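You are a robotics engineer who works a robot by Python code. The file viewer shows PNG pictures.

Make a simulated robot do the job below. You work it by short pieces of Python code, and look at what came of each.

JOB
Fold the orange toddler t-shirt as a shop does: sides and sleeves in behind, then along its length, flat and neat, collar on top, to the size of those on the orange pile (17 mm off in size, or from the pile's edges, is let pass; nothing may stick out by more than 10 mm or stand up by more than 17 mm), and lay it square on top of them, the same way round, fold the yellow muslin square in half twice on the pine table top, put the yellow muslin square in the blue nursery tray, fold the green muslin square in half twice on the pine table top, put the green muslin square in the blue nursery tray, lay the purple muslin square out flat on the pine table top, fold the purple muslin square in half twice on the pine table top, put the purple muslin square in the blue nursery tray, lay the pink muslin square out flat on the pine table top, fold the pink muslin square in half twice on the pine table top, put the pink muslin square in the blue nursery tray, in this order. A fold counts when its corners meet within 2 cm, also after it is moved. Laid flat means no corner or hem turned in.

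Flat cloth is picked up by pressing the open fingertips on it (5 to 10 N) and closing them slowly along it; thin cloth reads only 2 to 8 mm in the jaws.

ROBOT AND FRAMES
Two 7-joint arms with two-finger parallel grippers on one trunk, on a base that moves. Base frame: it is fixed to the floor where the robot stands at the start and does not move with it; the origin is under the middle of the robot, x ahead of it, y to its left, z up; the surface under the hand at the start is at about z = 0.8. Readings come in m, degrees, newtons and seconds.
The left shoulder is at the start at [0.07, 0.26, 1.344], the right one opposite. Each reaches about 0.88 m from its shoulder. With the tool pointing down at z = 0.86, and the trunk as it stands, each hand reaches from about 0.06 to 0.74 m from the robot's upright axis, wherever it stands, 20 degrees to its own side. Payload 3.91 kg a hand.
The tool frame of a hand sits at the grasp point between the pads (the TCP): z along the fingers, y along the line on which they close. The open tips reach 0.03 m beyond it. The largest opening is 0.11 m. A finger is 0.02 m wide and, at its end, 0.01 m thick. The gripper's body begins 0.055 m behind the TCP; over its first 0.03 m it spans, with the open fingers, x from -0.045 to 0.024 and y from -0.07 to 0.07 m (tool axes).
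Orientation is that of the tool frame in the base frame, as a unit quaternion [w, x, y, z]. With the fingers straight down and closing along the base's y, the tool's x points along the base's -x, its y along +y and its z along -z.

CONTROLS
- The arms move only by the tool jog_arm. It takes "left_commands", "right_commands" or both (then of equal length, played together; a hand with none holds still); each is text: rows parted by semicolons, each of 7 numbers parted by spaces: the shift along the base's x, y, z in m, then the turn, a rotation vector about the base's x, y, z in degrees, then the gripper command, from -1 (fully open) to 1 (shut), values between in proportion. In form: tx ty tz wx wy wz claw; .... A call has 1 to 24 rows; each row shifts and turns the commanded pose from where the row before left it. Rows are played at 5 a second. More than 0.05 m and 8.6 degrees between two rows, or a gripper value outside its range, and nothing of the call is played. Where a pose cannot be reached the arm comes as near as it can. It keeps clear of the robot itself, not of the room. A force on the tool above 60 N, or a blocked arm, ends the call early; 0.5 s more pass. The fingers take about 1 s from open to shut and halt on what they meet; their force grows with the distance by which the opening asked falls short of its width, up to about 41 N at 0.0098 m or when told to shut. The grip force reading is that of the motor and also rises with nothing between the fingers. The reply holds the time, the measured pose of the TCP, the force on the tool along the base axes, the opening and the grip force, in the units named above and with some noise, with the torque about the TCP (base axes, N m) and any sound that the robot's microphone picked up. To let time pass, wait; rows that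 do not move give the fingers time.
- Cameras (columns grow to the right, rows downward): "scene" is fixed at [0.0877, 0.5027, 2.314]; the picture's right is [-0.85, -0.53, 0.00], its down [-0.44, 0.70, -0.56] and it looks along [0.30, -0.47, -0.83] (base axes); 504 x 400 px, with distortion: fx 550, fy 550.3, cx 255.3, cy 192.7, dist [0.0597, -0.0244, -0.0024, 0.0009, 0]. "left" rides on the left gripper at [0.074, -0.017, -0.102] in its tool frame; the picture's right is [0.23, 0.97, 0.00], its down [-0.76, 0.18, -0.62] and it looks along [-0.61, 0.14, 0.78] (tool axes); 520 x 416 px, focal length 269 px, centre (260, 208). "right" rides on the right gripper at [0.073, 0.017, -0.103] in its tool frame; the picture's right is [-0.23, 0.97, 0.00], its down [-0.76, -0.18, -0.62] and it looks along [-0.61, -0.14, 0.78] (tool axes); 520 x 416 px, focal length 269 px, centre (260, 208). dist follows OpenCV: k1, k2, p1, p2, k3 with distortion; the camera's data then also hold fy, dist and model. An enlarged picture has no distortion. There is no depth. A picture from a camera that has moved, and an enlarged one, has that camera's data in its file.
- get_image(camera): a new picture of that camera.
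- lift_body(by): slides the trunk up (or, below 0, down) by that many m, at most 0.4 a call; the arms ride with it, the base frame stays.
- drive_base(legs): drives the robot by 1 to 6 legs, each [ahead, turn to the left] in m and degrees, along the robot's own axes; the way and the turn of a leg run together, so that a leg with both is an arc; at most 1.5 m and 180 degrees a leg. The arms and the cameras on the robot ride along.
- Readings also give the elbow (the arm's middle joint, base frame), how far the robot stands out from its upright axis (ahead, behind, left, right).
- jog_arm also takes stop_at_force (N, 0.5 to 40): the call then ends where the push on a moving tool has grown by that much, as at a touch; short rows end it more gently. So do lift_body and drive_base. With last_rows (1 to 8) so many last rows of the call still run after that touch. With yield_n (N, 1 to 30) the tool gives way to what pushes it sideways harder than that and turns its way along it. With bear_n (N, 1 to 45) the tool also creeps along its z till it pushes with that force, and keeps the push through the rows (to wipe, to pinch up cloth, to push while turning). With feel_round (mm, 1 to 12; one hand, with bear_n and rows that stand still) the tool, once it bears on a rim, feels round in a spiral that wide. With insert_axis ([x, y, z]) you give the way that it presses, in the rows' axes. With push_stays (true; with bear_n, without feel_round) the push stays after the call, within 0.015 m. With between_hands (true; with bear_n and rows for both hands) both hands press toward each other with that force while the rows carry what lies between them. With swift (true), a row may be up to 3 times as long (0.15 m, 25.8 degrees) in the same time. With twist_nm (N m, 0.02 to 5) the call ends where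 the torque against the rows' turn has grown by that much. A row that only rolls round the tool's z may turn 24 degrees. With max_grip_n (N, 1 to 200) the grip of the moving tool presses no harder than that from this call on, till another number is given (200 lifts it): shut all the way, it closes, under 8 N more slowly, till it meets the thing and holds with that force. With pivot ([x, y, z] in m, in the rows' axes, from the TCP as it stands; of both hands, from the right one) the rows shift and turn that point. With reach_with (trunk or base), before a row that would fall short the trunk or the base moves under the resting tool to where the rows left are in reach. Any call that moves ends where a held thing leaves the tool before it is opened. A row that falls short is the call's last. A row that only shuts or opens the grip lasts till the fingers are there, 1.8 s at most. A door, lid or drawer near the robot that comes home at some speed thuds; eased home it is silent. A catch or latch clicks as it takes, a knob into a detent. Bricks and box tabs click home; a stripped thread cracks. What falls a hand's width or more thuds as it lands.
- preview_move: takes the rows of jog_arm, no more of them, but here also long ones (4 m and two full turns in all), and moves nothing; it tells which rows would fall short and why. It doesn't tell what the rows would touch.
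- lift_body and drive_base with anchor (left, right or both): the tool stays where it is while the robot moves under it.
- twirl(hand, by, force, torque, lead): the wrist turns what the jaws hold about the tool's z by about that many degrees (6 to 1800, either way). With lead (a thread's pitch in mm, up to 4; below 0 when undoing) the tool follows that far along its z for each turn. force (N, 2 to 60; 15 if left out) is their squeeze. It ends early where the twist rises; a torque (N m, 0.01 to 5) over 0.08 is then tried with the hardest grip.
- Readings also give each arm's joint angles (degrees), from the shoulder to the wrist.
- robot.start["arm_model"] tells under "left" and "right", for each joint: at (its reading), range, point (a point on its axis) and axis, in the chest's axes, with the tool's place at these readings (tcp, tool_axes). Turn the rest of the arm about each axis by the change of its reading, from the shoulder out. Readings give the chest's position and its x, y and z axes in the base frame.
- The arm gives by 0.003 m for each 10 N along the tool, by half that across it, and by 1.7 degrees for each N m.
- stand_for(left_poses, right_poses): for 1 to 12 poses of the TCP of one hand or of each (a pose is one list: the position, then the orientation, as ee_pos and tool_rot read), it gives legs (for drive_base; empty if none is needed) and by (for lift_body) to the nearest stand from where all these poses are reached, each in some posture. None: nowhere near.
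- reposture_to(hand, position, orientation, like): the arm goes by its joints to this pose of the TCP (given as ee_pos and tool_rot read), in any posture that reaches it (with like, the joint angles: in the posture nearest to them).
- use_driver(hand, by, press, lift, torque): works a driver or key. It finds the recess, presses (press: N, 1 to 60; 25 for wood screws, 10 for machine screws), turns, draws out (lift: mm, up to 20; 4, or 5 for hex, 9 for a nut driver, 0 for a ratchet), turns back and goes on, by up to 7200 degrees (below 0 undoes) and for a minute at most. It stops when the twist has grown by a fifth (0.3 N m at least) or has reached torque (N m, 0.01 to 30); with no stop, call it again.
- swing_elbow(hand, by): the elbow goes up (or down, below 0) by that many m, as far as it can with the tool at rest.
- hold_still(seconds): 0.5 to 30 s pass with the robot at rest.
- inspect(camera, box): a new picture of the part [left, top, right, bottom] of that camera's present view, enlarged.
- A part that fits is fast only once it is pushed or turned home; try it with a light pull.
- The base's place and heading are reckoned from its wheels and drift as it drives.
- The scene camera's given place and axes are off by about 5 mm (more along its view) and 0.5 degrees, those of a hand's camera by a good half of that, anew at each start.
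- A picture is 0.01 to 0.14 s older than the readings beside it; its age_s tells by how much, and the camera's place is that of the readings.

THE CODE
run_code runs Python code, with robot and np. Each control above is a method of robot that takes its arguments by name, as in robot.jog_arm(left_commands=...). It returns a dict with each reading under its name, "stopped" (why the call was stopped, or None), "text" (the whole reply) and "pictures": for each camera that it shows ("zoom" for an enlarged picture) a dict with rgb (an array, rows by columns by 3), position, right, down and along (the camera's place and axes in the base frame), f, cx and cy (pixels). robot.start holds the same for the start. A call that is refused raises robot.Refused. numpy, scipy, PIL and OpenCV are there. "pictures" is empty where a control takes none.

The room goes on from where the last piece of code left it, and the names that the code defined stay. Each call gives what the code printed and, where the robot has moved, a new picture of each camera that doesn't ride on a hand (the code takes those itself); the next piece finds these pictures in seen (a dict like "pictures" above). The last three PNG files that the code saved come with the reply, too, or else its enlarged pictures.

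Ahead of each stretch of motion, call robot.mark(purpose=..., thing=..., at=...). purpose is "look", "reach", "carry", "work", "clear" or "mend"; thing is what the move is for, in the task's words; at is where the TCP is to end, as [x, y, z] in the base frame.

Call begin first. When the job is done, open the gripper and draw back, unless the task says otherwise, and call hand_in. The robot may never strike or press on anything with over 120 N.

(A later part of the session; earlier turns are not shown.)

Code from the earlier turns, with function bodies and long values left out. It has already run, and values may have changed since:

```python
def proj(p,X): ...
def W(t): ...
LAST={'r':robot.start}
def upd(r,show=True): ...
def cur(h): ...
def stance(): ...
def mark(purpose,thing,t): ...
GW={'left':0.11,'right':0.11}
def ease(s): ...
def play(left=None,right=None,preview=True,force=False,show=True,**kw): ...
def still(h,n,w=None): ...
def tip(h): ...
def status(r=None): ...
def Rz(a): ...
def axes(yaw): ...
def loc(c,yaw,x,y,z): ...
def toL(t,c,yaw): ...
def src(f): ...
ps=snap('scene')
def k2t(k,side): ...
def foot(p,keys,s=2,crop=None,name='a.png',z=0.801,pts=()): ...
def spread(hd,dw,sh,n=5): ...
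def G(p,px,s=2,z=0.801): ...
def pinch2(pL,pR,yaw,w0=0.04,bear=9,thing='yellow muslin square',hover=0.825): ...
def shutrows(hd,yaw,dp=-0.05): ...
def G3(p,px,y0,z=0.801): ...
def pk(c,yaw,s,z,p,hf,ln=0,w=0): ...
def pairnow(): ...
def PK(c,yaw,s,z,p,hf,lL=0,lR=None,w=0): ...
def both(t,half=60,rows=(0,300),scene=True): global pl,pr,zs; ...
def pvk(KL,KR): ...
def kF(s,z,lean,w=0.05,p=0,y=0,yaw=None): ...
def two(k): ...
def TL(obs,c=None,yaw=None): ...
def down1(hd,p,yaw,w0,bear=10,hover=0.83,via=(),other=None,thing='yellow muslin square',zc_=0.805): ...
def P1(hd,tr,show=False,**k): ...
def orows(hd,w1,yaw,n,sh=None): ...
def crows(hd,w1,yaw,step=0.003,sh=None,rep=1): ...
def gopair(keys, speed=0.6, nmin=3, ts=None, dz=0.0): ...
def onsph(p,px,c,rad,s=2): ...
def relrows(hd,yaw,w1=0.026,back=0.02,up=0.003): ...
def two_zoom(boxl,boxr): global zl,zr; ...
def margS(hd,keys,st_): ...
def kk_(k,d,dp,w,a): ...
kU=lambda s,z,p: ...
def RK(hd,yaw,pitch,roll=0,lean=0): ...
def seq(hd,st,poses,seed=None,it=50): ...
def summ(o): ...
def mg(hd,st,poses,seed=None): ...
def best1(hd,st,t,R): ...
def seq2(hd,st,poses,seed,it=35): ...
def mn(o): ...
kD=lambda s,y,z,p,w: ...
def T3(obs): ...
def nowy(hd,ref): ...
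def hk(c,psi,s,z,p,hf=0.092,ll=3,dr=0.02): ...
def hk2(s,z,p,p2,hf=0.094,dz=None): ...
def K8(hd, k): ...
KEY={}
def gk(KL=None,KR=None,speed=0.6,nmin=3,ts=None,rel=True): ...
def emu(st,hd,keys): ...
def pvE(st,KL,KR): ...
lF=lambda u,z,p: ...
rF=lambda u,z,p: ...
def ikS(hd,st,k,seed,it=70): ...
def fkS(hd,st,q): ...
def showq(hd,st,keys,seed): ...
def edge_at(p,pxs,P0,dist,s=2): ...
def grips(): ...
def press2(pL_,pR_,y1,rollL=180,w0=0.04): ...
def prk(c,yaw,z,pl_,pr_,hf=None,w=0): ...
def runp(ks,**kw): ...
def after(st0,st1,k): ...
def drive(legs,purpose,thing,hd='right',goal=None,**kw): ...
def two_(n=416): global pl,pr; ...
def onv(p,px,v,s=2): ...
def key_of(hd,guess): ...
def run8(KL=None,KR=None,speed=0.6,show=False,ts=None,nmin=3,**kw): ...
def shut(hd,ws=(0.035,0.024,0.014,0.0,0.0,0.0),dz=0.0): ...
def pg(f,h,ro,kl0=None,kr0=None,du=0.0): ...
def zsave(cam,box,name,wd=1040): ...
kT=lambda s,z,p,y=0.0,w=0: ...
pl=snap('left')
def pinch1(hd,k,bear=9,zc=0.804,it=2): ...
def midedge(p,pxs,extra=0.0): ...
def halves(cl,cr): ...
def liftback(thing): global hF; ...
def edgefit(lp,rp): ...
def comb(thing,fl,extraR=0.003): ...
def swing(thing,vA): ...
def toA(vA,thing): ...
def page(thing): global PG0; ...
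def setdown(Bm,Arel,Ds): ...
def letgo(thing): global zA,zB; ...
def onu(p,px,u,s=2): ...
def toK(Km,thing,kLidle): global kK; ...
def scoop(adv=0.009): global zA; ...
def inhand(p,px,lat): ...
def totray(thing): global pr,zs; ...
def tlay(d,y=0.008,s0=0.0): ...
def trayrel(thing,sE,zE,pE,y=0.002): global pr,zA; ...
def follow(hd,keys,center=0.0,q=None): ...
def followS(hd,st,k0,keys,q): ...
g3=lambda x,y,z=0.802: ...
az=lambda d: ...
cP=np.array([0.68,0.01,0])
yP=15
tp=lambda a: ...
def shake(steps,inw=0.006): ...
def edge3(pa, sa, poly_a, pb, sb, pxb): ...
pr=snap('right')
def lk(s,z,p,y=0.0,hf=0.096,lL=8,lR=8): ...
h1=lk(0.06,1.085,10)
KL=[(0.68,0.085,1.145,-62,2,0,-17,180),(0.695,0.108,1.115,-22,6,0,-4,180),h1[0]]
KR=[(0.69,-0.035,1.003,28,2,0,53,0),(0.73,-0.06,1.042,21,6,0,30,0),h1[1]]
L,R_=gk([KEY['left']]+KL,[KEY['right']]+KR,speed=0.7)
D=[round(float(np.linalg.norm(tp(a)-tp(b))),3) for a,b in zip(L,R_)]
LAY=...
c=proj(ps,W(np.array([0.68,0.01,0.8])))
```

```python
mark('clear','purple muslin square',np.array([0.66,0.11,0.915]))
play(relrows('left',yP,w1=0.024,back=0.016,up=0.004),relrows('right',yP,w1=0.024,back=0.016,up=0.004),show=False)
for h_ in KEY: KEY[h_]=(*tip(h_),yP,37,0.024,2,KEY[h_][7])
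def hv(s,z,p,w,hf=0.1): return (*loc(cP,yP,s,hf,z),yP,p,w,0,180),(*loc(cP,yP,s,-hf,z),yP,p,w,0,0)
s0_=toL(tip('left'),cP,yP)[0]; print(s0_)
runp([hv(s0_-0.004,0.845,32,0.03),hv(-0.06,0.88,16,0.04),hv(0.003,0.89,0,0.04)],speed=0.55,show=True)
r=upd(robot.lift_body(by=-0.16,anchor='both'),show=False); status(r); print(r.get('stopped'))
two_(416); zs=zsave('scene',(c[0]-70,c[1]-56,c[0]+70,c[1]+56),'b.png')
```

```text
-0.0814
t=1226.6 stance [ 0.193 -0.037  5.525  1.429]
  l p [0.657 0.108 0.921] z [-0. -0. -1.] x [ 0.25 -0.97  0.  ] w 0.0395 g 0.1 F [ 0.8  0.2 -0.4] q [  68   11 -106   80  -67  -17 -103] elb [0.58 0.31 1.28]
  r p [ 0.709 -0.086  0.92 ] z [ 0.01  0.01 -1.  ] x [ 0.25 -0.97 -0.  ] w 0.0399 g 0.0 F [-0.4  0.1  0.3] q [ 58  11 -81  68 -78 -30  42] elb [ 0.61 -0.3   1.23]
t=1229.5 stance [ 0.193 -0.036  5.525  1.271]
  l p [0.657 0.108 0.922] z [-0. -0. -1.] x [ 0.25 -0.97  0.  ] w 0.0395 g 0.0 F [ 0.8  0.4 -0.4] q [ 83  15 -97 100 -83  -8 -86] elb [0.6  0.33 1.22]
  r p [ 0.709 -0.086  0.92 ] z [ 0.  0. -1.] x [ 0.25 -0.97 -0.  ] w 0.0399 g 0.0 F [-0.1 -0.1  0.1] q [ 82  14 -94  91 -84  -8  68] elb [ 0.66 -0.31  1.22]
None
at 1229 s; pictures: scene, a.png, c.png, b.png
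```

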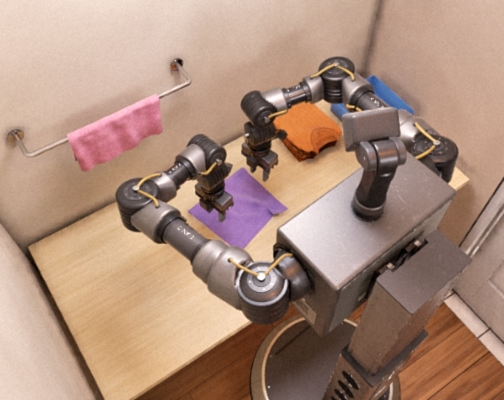

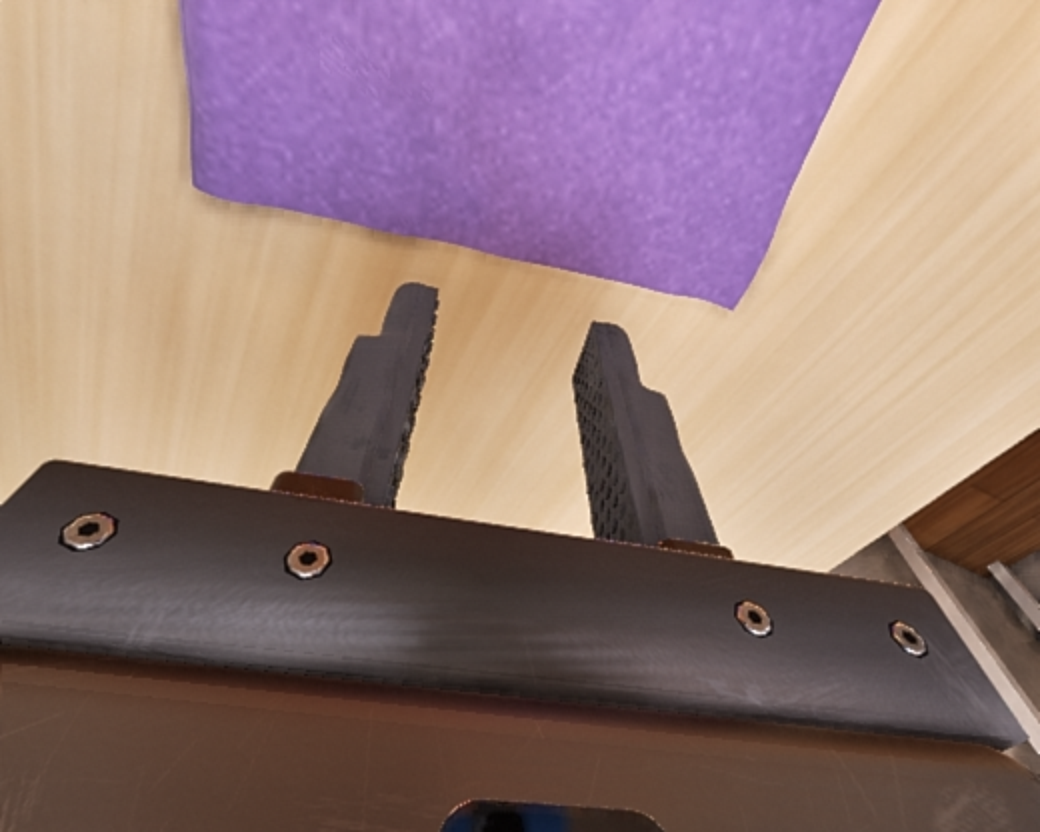

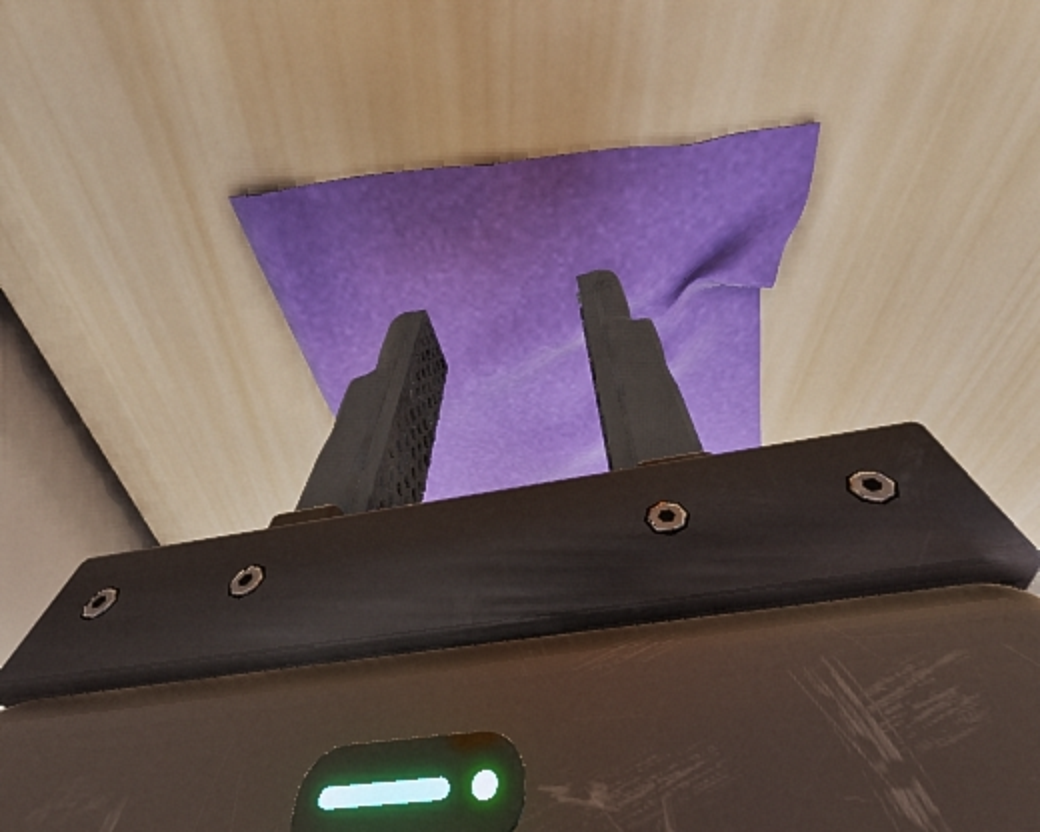

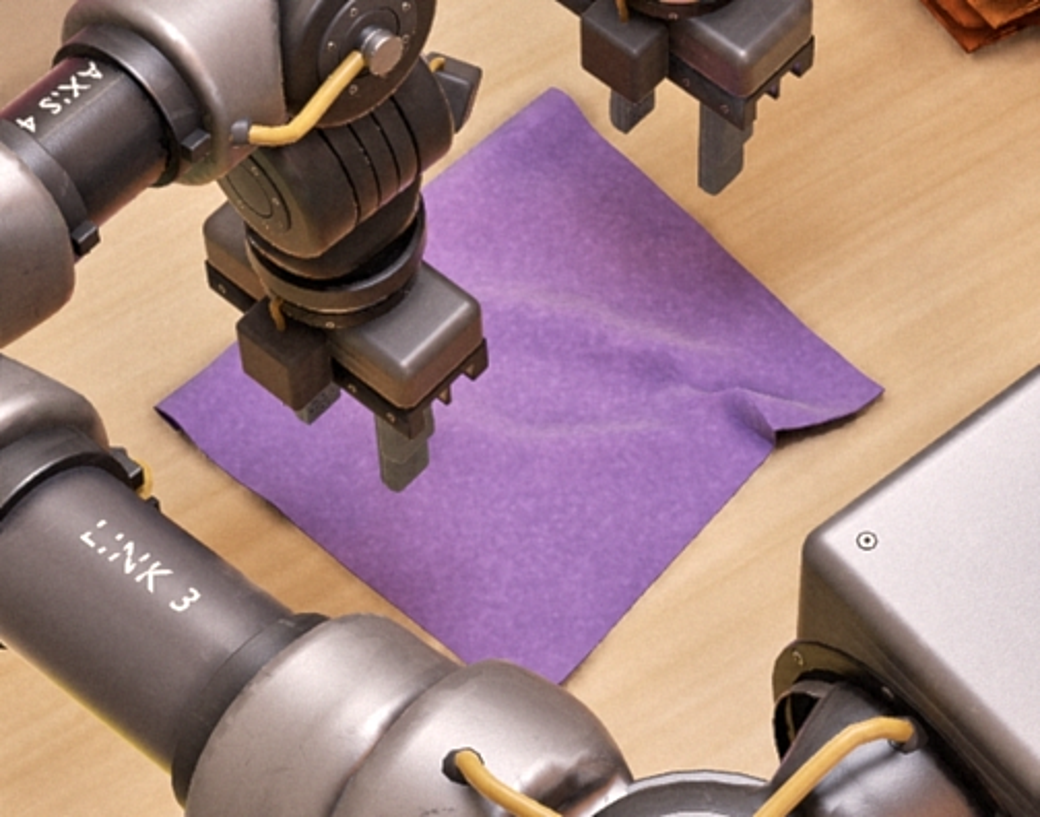

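```python
s_=1040/zs['rgb'].shape[1]
Cs={'FL':G(pl,(193,185)),'NL':G(pl,(735,309)),'FR':G(pr,(230,198)),'NR':G(pr,(820,123))}
for k_,v_ in Cs.items(): print(k_,v_.round(4),toL(v_,cP,yP)[:2])
for a_,b__ in (('FL','NL'),('FR','NR'),('FL','FR'),('NL','NR'),('FL','NR'),('FR','NL')): print(a_,b__,np.linalg.norm(Cs[a_]-Cs[b__]).round(4))
print('scene',[toL(G(zs,p_,s_),cP,yP)[:2] for p_ in [(155,408),(555,87),(884,391)]])
print('hump',T3([(pr,(773,287),2),(zs,(775,432),s_)]))
zA=zsave('right',(310,50,430,180),'c.png',wd=900); zB=zsave('left',(80,50,180,130),'a.png',wd=900); zs2=zsave('scene',(180,185,225,230),'b.png',wd=800)
```

```text
FL [0.772 0.152 0.801] [0.126 0.113]
NL [0.55  0.094 0.801] [-0.104  0.115]
FR [ 0.822 -0.09   0.801] [ 0.111 -0.134]
NR [ 0.598 -0.123  0.801] [-0.114 -0.107]
FL NL 0.2293
FR NR 0.2267
FL FR 0.2473
NL NR 0.2227
FL NR 0.3254
FR NL 0.3289
scene [array([0.124, 0.107]), array([ 0.108, -0.143]), array([-0.116, -0.113])]
hump (array([ 0.601, -0.068,  0.817]), array([0.003, 0.003]))
at 1229 s; pictures: c.png, a.png, b.png
```

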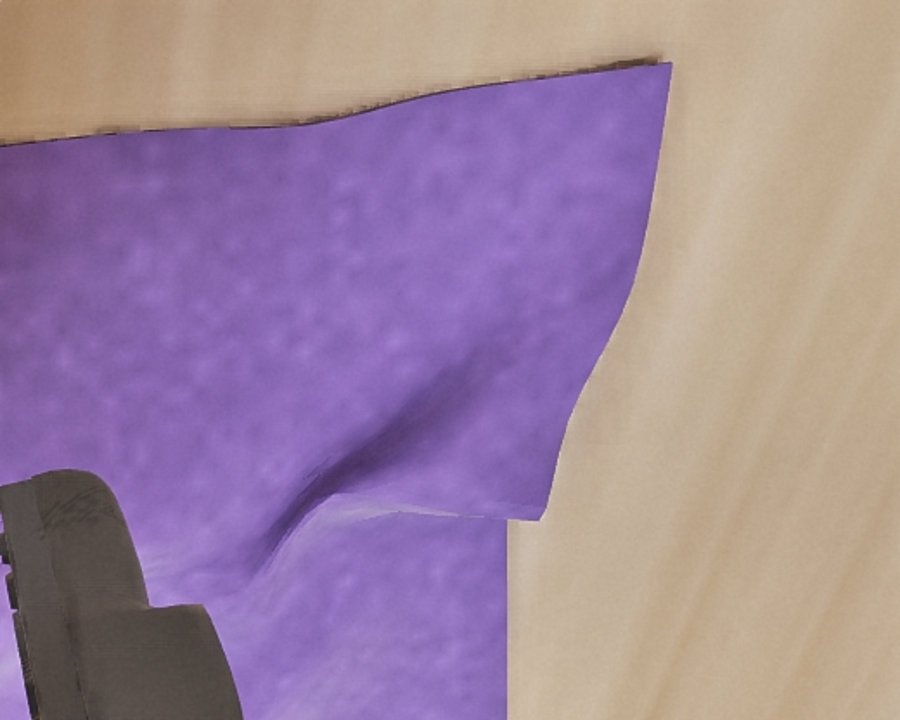

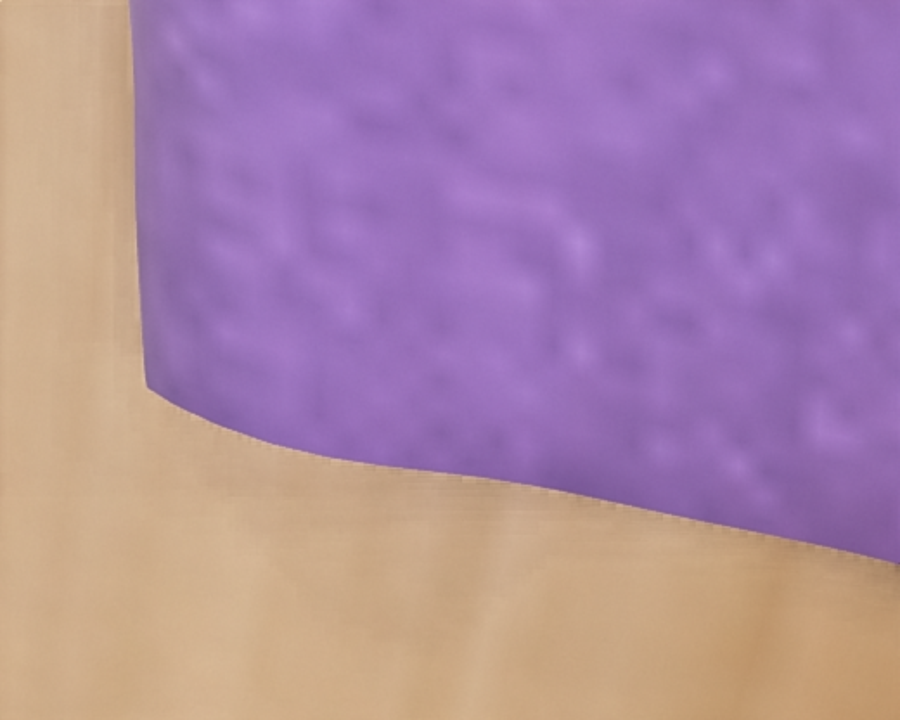

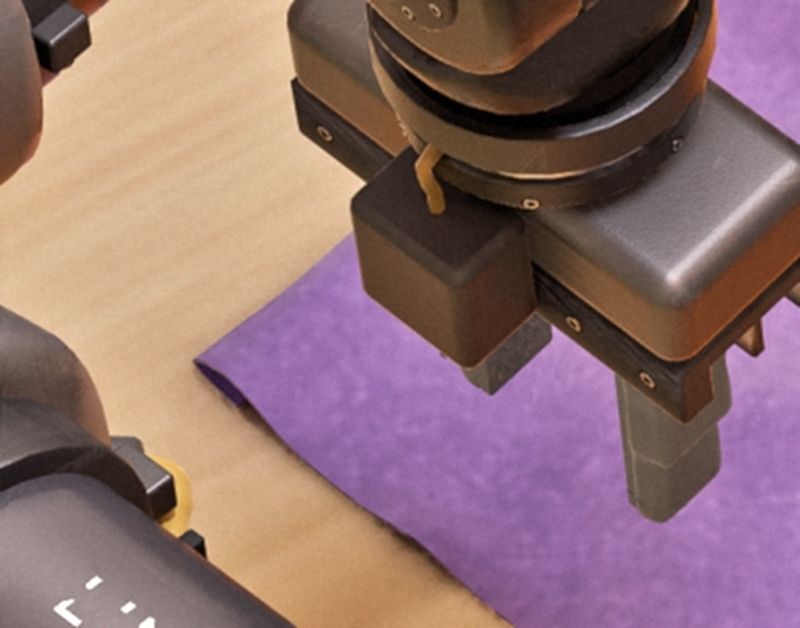

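```python
kl_=lambda s,y,z,w=0.02:(*loc(cP,yP,s,y,z),yP,0,w,0,180); kr_=lambda s,y,z,w=0.02:(*loc(cP,yP,s,y,z),yP,0,w,0,0)
KL=[kl_(-0.055,0.098,0.862,0.026),kl_(-0.079,0.098,0.822),kl_(-0.08,0.098,0.804)]; KR=[kr_(-0.06,-0.096,0.862,0.026),kr_(-0.087,-0.095,0.822),kr_(-0.088,-0.095,0.804)]
print(pvE(stance(),KL+[kl_(-0.14,0.098,0.802)],KR+[kr_(-0.15,-0.119,0.802)]))
showq('left',stance(),[kl_(-0.14,0.098,0.802)],LAST['r']['left_joint angles']); showq('right',stance(),[kr_(-0.15,-0.119,0.802)],LAST['r']['right_joint angles'])
foot(pr,[KR[-1]],s=2,name='c.png'); foot(pl,[KL[-1]],s=2,name='a.png')
```

```text
every row is in reach
[0.52, 0.07, 0.8, 15.0, 0.0, 0.02, 0.0, 180.0] [  79.    5. -118.  116.  -68.  -22.  -61.] e0.000 cam [ 0.52 -0.01  0.94] elb [0.61 0.27 1.19]
[0.57, -0.14, 0.8, 15.0, 0.0, 0.02, 0.0, 0.0] [  79.   18. -116.  118.  -68.  -23.   89.] e0.000 cam [ 0.57 -0.22  0.93] elb [ 0.65 -0.34  1.19]
at 1229 s; pictures: scene, c.png, a.png
```

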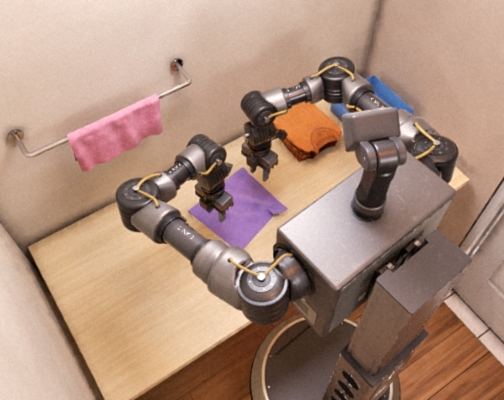

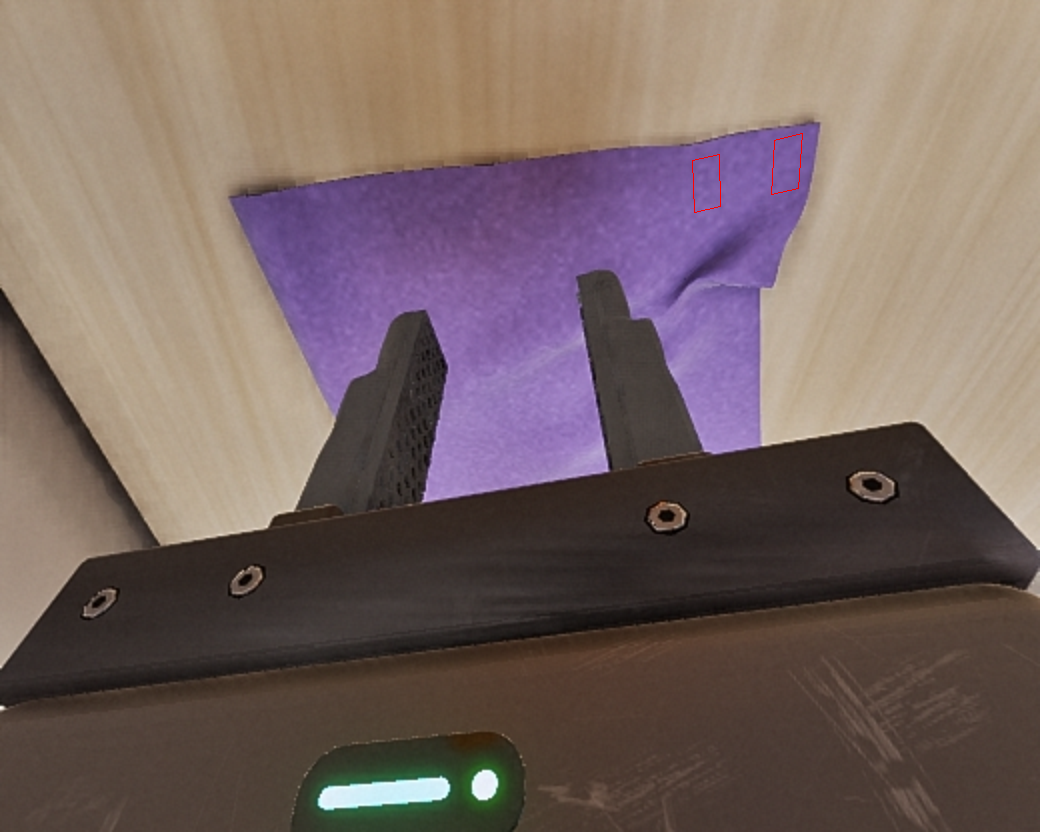

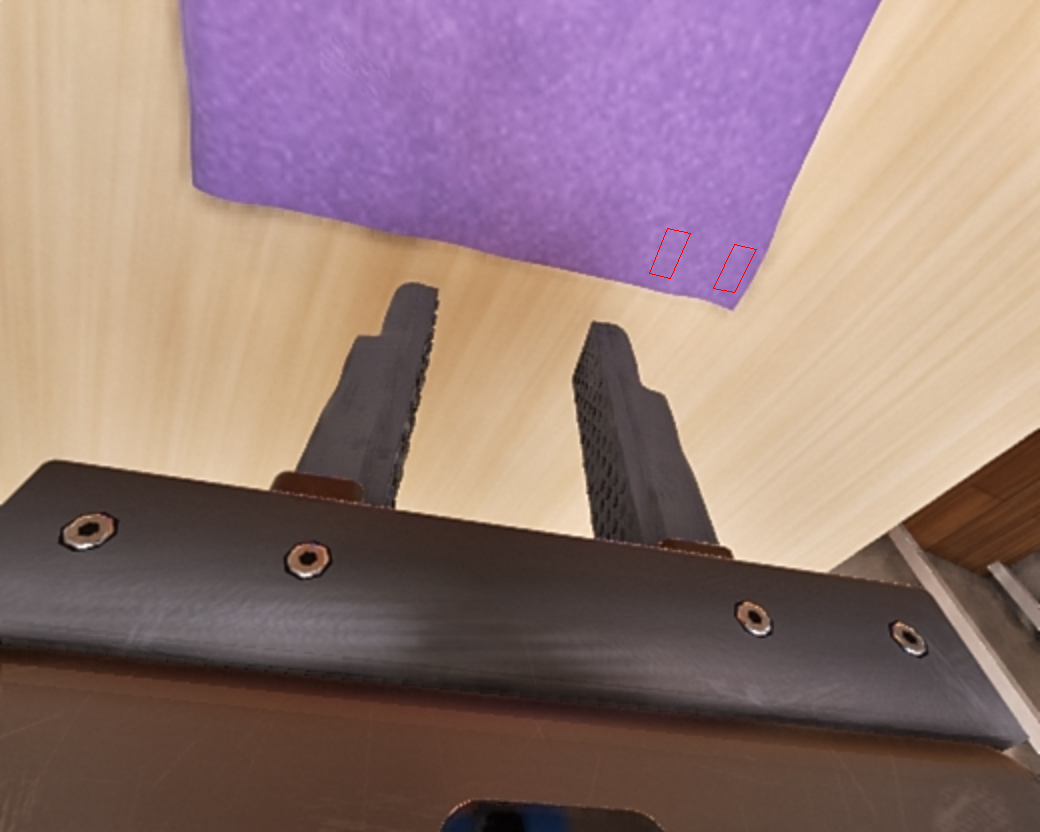

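```python
mark('work','purple muslin square',np.array(kl_(-0.14,0.098,0.832)[:3]))
run8(KL,KR,speed=0.45)
play(still('left',3),still('right',3),bear_n=5,show=True)
def slide2(dL,dR,n,yl=0,yr=0,bear=5):
    a,b=axes(yP); tr={}
    for hd,d,dy in (('left',dL,yl),('right',dR,yr)):
        p,R=cur(hd); tr[hd]=[(p+a*d[0]*ease(i/n)+b*d[1]*min(1,ease(i/n)*1.4),Rz(dy*i/n)@R,GW[hd]) for i in range(1,n+1)]
    r=play(tr['left'],tr['right'],bear_n=bear,show=True)
    for hd,dy in (('left',yl),('right',yr)): k=KEY[hd]; KEY[hd]=(*tip(hd),k[3]+dy,*k[4:])
slide2((-0.06,0.0),(-0.059,-0.022),12,yr=5)
two_(416); zs=zsave('scene',(c[0]-70,c[1]-46,c[0]+70,c[1]+66),'b.png')
```

```text
* left_mean force : [0.93, 0.37, 2.3]
  * right_mean force : [-0.29, -0.09, 2.58]
t=1232.6 stance [ 0.192 -0.037  5.525  1.269]
  l p [0.577 0.084 0.831] z [ 0.  0. -1.] x [ 0.25 -0.97  0.  ] w 0.0194 g 0.0 F [0.6 1.4 7.6] q [  80    9 -115  107  -68  -17  -74] elb [0.6  0.3  1.19]
  r p [ 0.619 -0.104  0.832] z [ 0.    0.01 -1.  ] x [ 0.26 -0.97 -0.01] w 0.0198 g 0.1 F [ 0.2 -0.5  7.6] q [  81   13 -116  106  -65  -16   81] elb [ 0.66 -0.31  1.2 ]
t=1235.4 stance [ 0.193 -0.037  5.525  1.269]
  l p [0.52  0.068 0.831] z [ 0. -0. -1.] x [ 0.25 -0.97  0.  ] w 0.0194 g 0.1 F [2.6 0.2 5.2] q [  78    6 -116  116  -71  -23  -61] elb [0.6  0.27 1.17]
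  r p [ 0.568 -0.14   0.832] z [ 0.01  0.   -1.  ] x [ 0.35 -0.94 -0.  ] w 0.0196 g 0.0 F [ 1.2 -0.   5.8] q [  80   17 -118  118  -67  -23   84] elb [ 0.66 -0.34  1.19]
at 1235 s; pictures: scene, a.png, c.png, b.png
```

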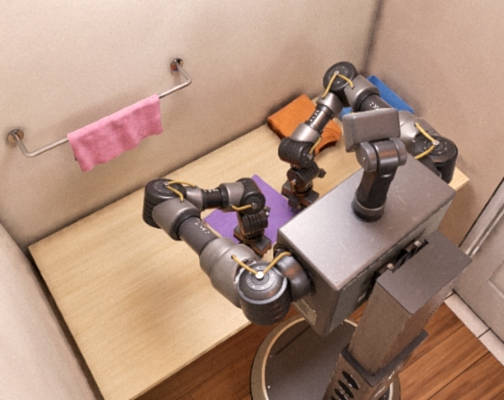

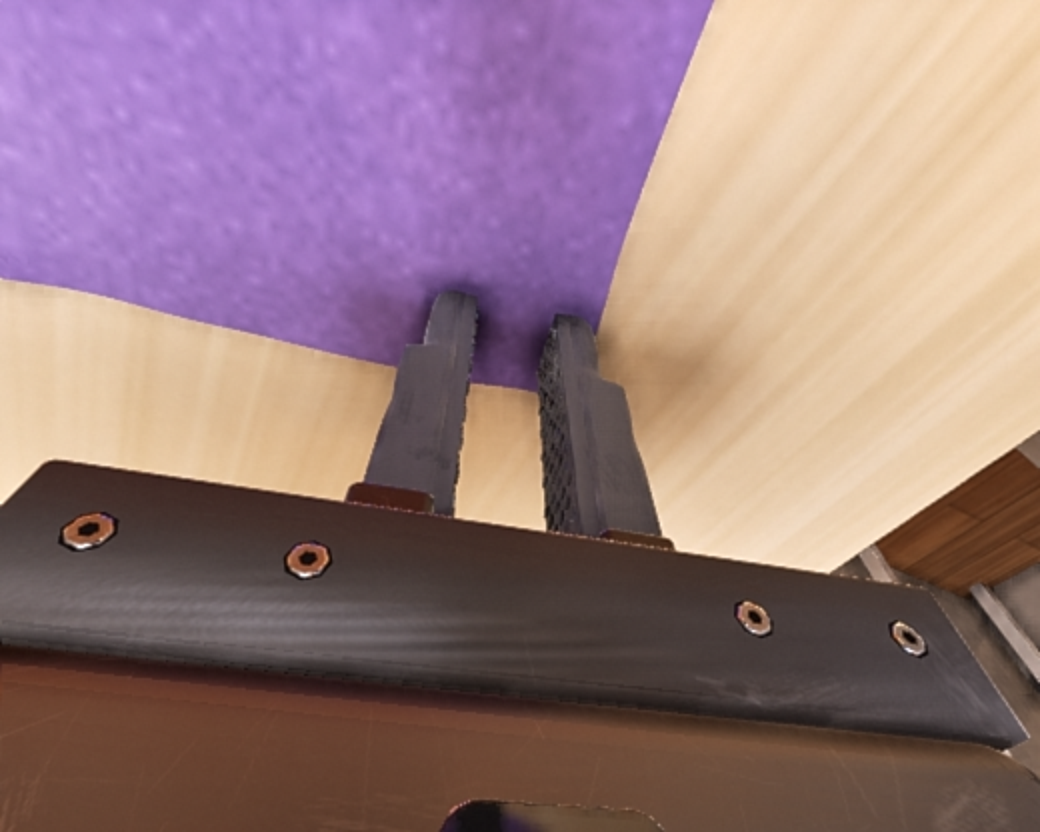

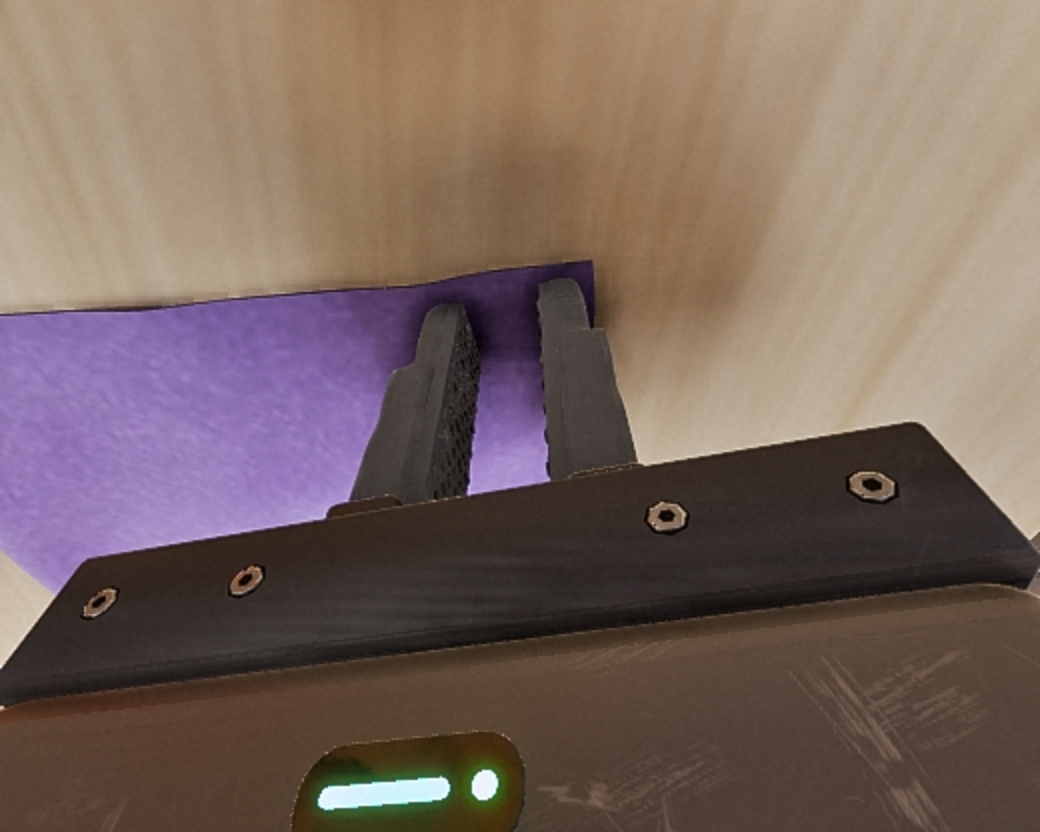

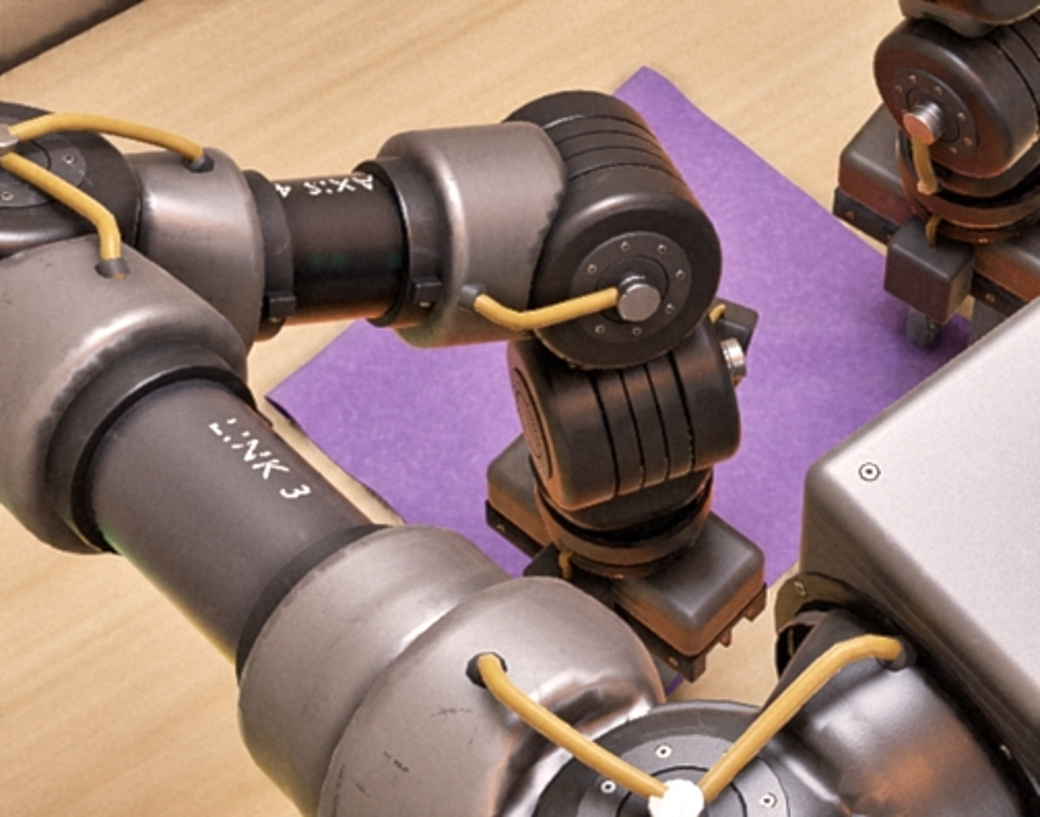

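```python
s_=1040/zs['rgb'].shape[1]
print([toL(G(zs,p_,s_),cP,yP)[:2] for p_ in [(265,398),(645,66)]])
zs2=zsave('scene',(192,195,228,231),'b.png',wd=800); zs3=zsave('scene',(238,165,274,201),'a.png',wd=800); print(zs['rgb'].shape, c)
zB=zsave('right',(0,120,120,240),'c.png',wd=800)
```

```text
[array([0.064, 0.098]), array([ 0.056, -0.148])]
(396, 504, 3) [238.287 211.173]
at 1235 s; pictures: b.png, a.png, c.png
```

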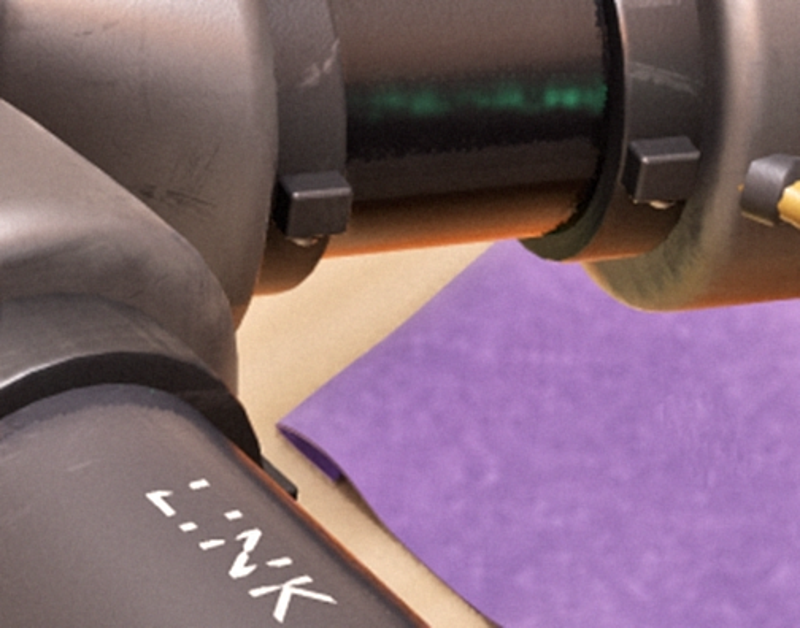

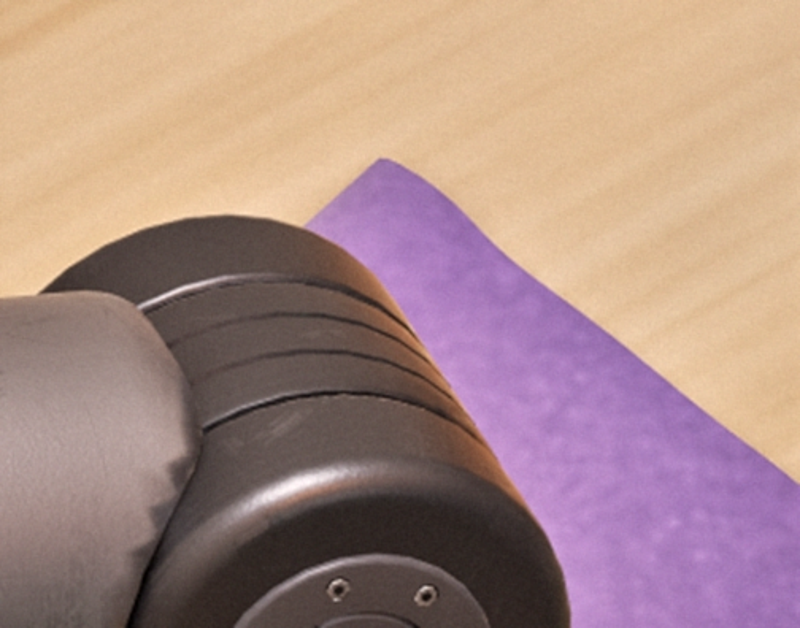

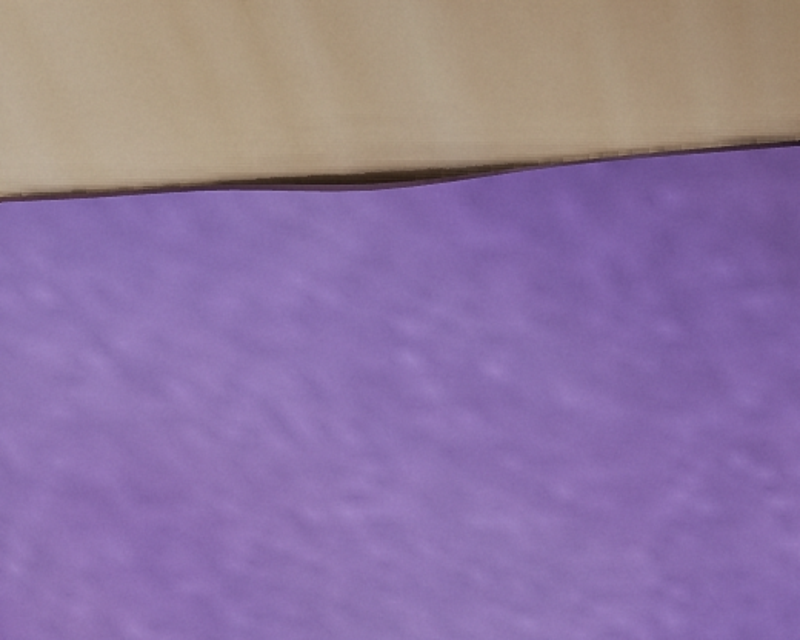

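```python
mark('mend','purple muslin square',np.array(kl_(0.012,0.094,0.832)[:3]))
KL=[kl_(-0.138,0.098,0.825,0.022),kl_(-0.07,0.096,0.858,0.034),kl_(0.006,0.094,0.845,0.04)]; KR=[kr_(-0.145,-0.117,0.825,0.022),kr_(-0.075,-0.122,0.858,0.034),kr_(0.002,-0.126,0.845,0.04)]
run8(KL,KR,speed=0.6,show=True)
two_(300)
```

```text
t=1237.9 stance [ 0.193 -0.037  5.525  1.27 ]
  l p [0.66  0.103 0.873] z [ 0. -0. -1.] x [ 0.26 -0.97  0.  ] w 0.0384 g 0.1 F [ 0.6  0.5 -0.4] q [  86   11 -113   96  -67   -6  -86] elb [0.61 0.31 1.23]
  r p [ 0.714 -0.112  0.873] z [-0.01 -0.   -1.  ] x [ 0.26 -0.97 -0.  ] w 0.0386 g 0.0 F [-0.5 -0.2 -0.2] q [  87   14 -113   91  -66   -3   67] elb [ 0.66 -0.32  1.24]
at 1238 s; pictures: scene, a.png, c.png
```

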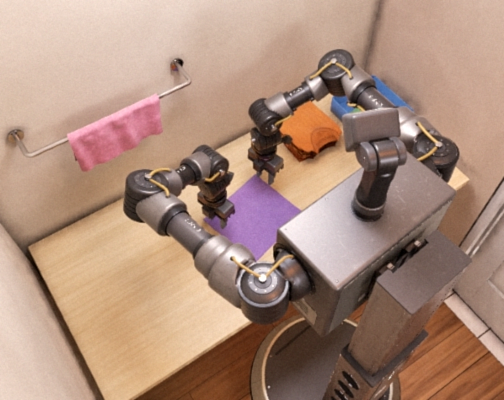

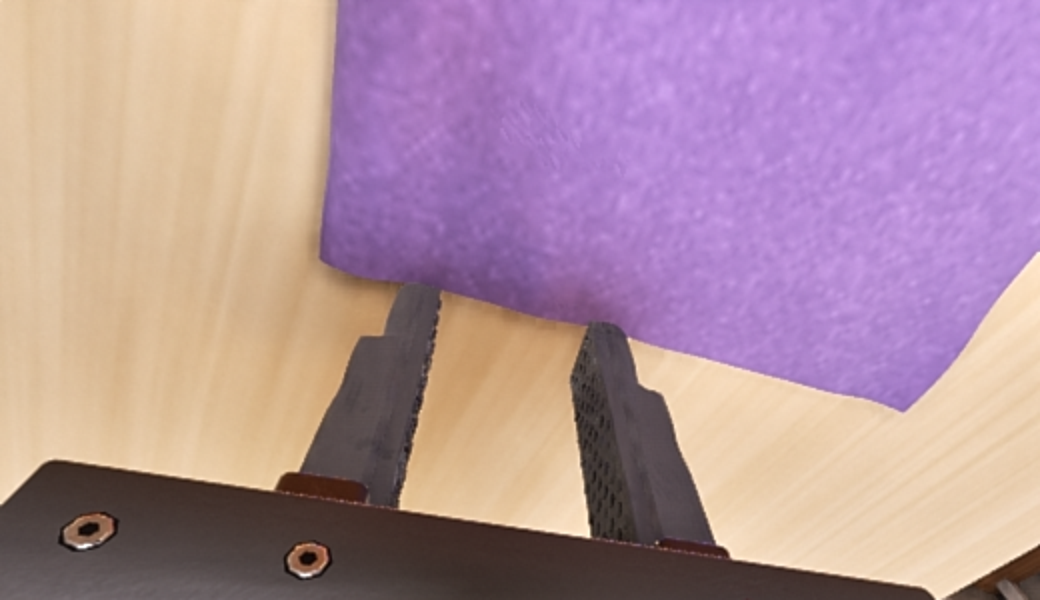

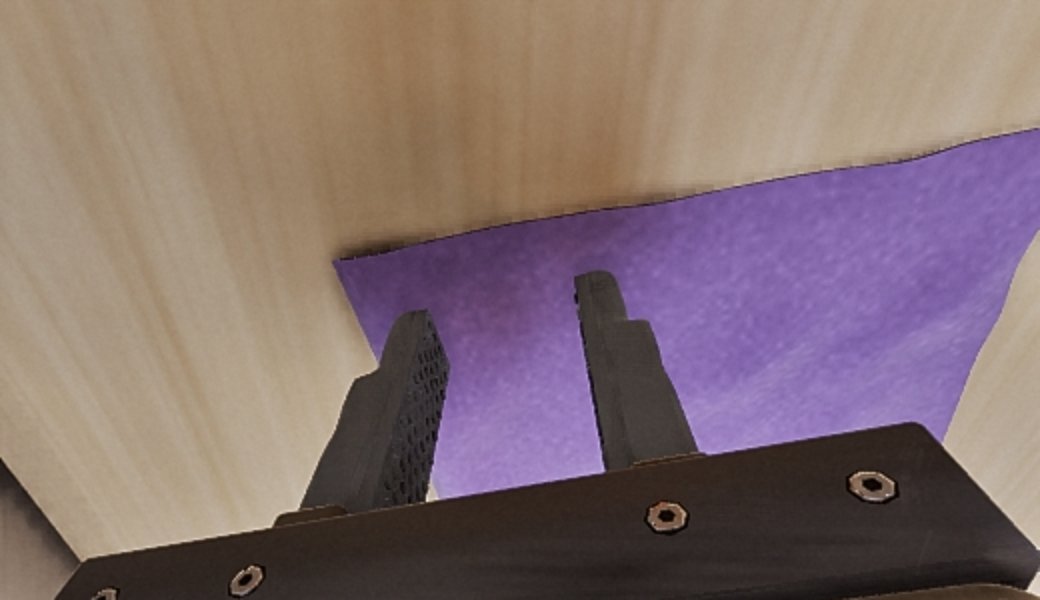

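```python
for n_,p_,pxs in (('L',pl,[(320,260),(440,293),(520,313),(700,358),(904,411)]),('R',pr,[(333,261),(440,238),(520,222),(700,194),(1000,135)])):
    print(n_,[toL(G(p_,x,2,0.802),cP,yP)[:2].tolist() for x in pxs])
```

```text
L [[0.0652, 0.1038], [0.0255, 0.1064], [-0.0026, 0.1075], [-0.0716, 0.1103], [-0.1615, 0.1147]]
R [[0.0589, -0.1417], [0.0217, -0.1409], [-0.0048, -0.14], [-0.061, -0.1356], [-0.1469, -0.1324]]
at 1238 s; pictures: none, as the robot has not moved
```

```python
y1=13; pL_=loc(cP,yP,0.010,0.0935,0.8); pR_=loc(cP,yP,0.004,-0.127,0.8)
press2(pL_,pR_,y1)
def close2(y):
    L,R_=crows('left',0,y),crows('right',0,y); n=max(len(L),len(R_)); L=L+[L[-1]]*(n-len(L)+1); R_=R_+[R_[-1]]*(n-len(R_)+1)
    play(L,R_,bear_n=9,show=False); KEY['left']=(*tip('left'),y,0,0,0,180); KEY['right']=(*tip('right'),y,0,0,0,0); print(grips())
close2(y1); two_(300)
```

```text
{'left': (array([-0.002, -0.004]), 11.6), 'right': (array([ 0.001, -0.004]), 8.1)}
{'left': (0.0023, 41.1), 'right': (0.003, 10.4)}
at 1248 s; pictures: scene, a.png, c.png
```

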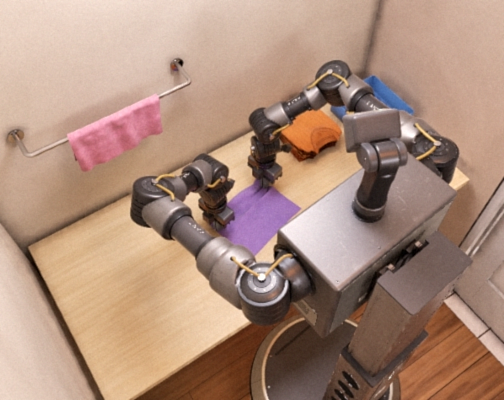

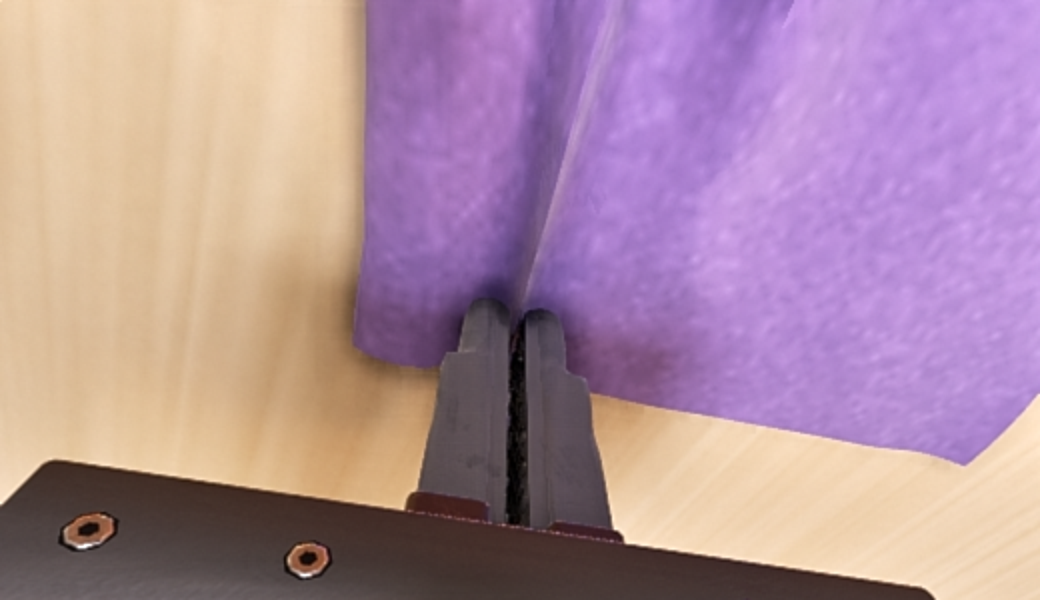

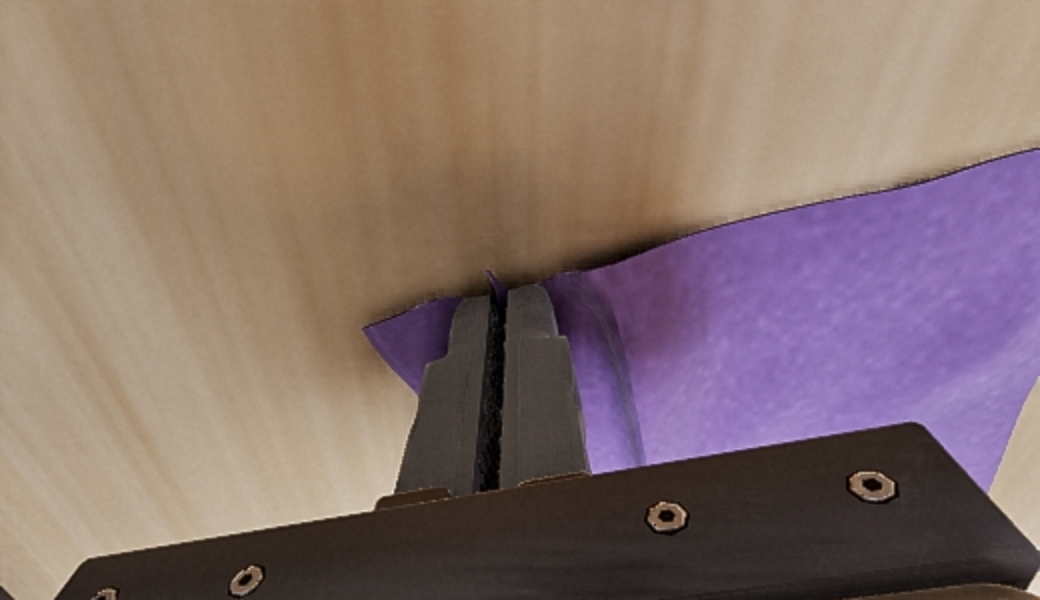

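```python
hF=np.linalg.norm((tip('left')-tip('right'))[:2])/2; c1=(tip('left')+tip('right'))/2; print(hF,c1)
d_=tip('left')-tip('right'); y1=np.degrees(np.arctan2(d_[1],d_[0]))-90; print(y1)
pq=lambda s,z,p,w=0: prk(loc(c1,y1,s,0,0.8),y1,z,p,p,w=w)
mark('mend','purple muslin square',np.array(pq(0.03,0.89,0)[0][:3]))
runp([pq(0.0,0.825,4),pq(0.008,0.85,16),pq(0.025,0.865,30)],speed=0.4,show=True); print(grips())
two_(300); zs=zsave('scene',(c[0]-70,c[1]-56,c[0]+70,c[1]+56),'b.png')
```

```text
0.10987435230940383 [ 0.69  -0.005  0.802]
13.577388014710905
t=1250.9 stance [ 0.193 -0.037  5.525  1.269]
  l p [0.675 0.105 0.887] z [ 0.48  0.12 -0.87] x [ 0.23 -0.97 -0.01] w 0.0023 g 41.1 F [ 0.9 -0.4 -0.6] q [  90    3 -124  110  -71  -37  -63] elb [0.62 0.26 1.25]
  r p [ 0.726 -0.109  0.887] z [ 0.49  0.12 -0.87] x [ 0.23 -0.97 -0.  ] w 0.0025 g 8.1 F [-0.4  0.7 -0.1] q [  85   19 -116  110  -59  -42   78] elb [ 0.66 -0.35  1.23]
{'left': (0.0023, 41.1), 'right': (0.0025, 8.1)}
at 1251 s; pictures: scene, a.png, c.png, b.png
```

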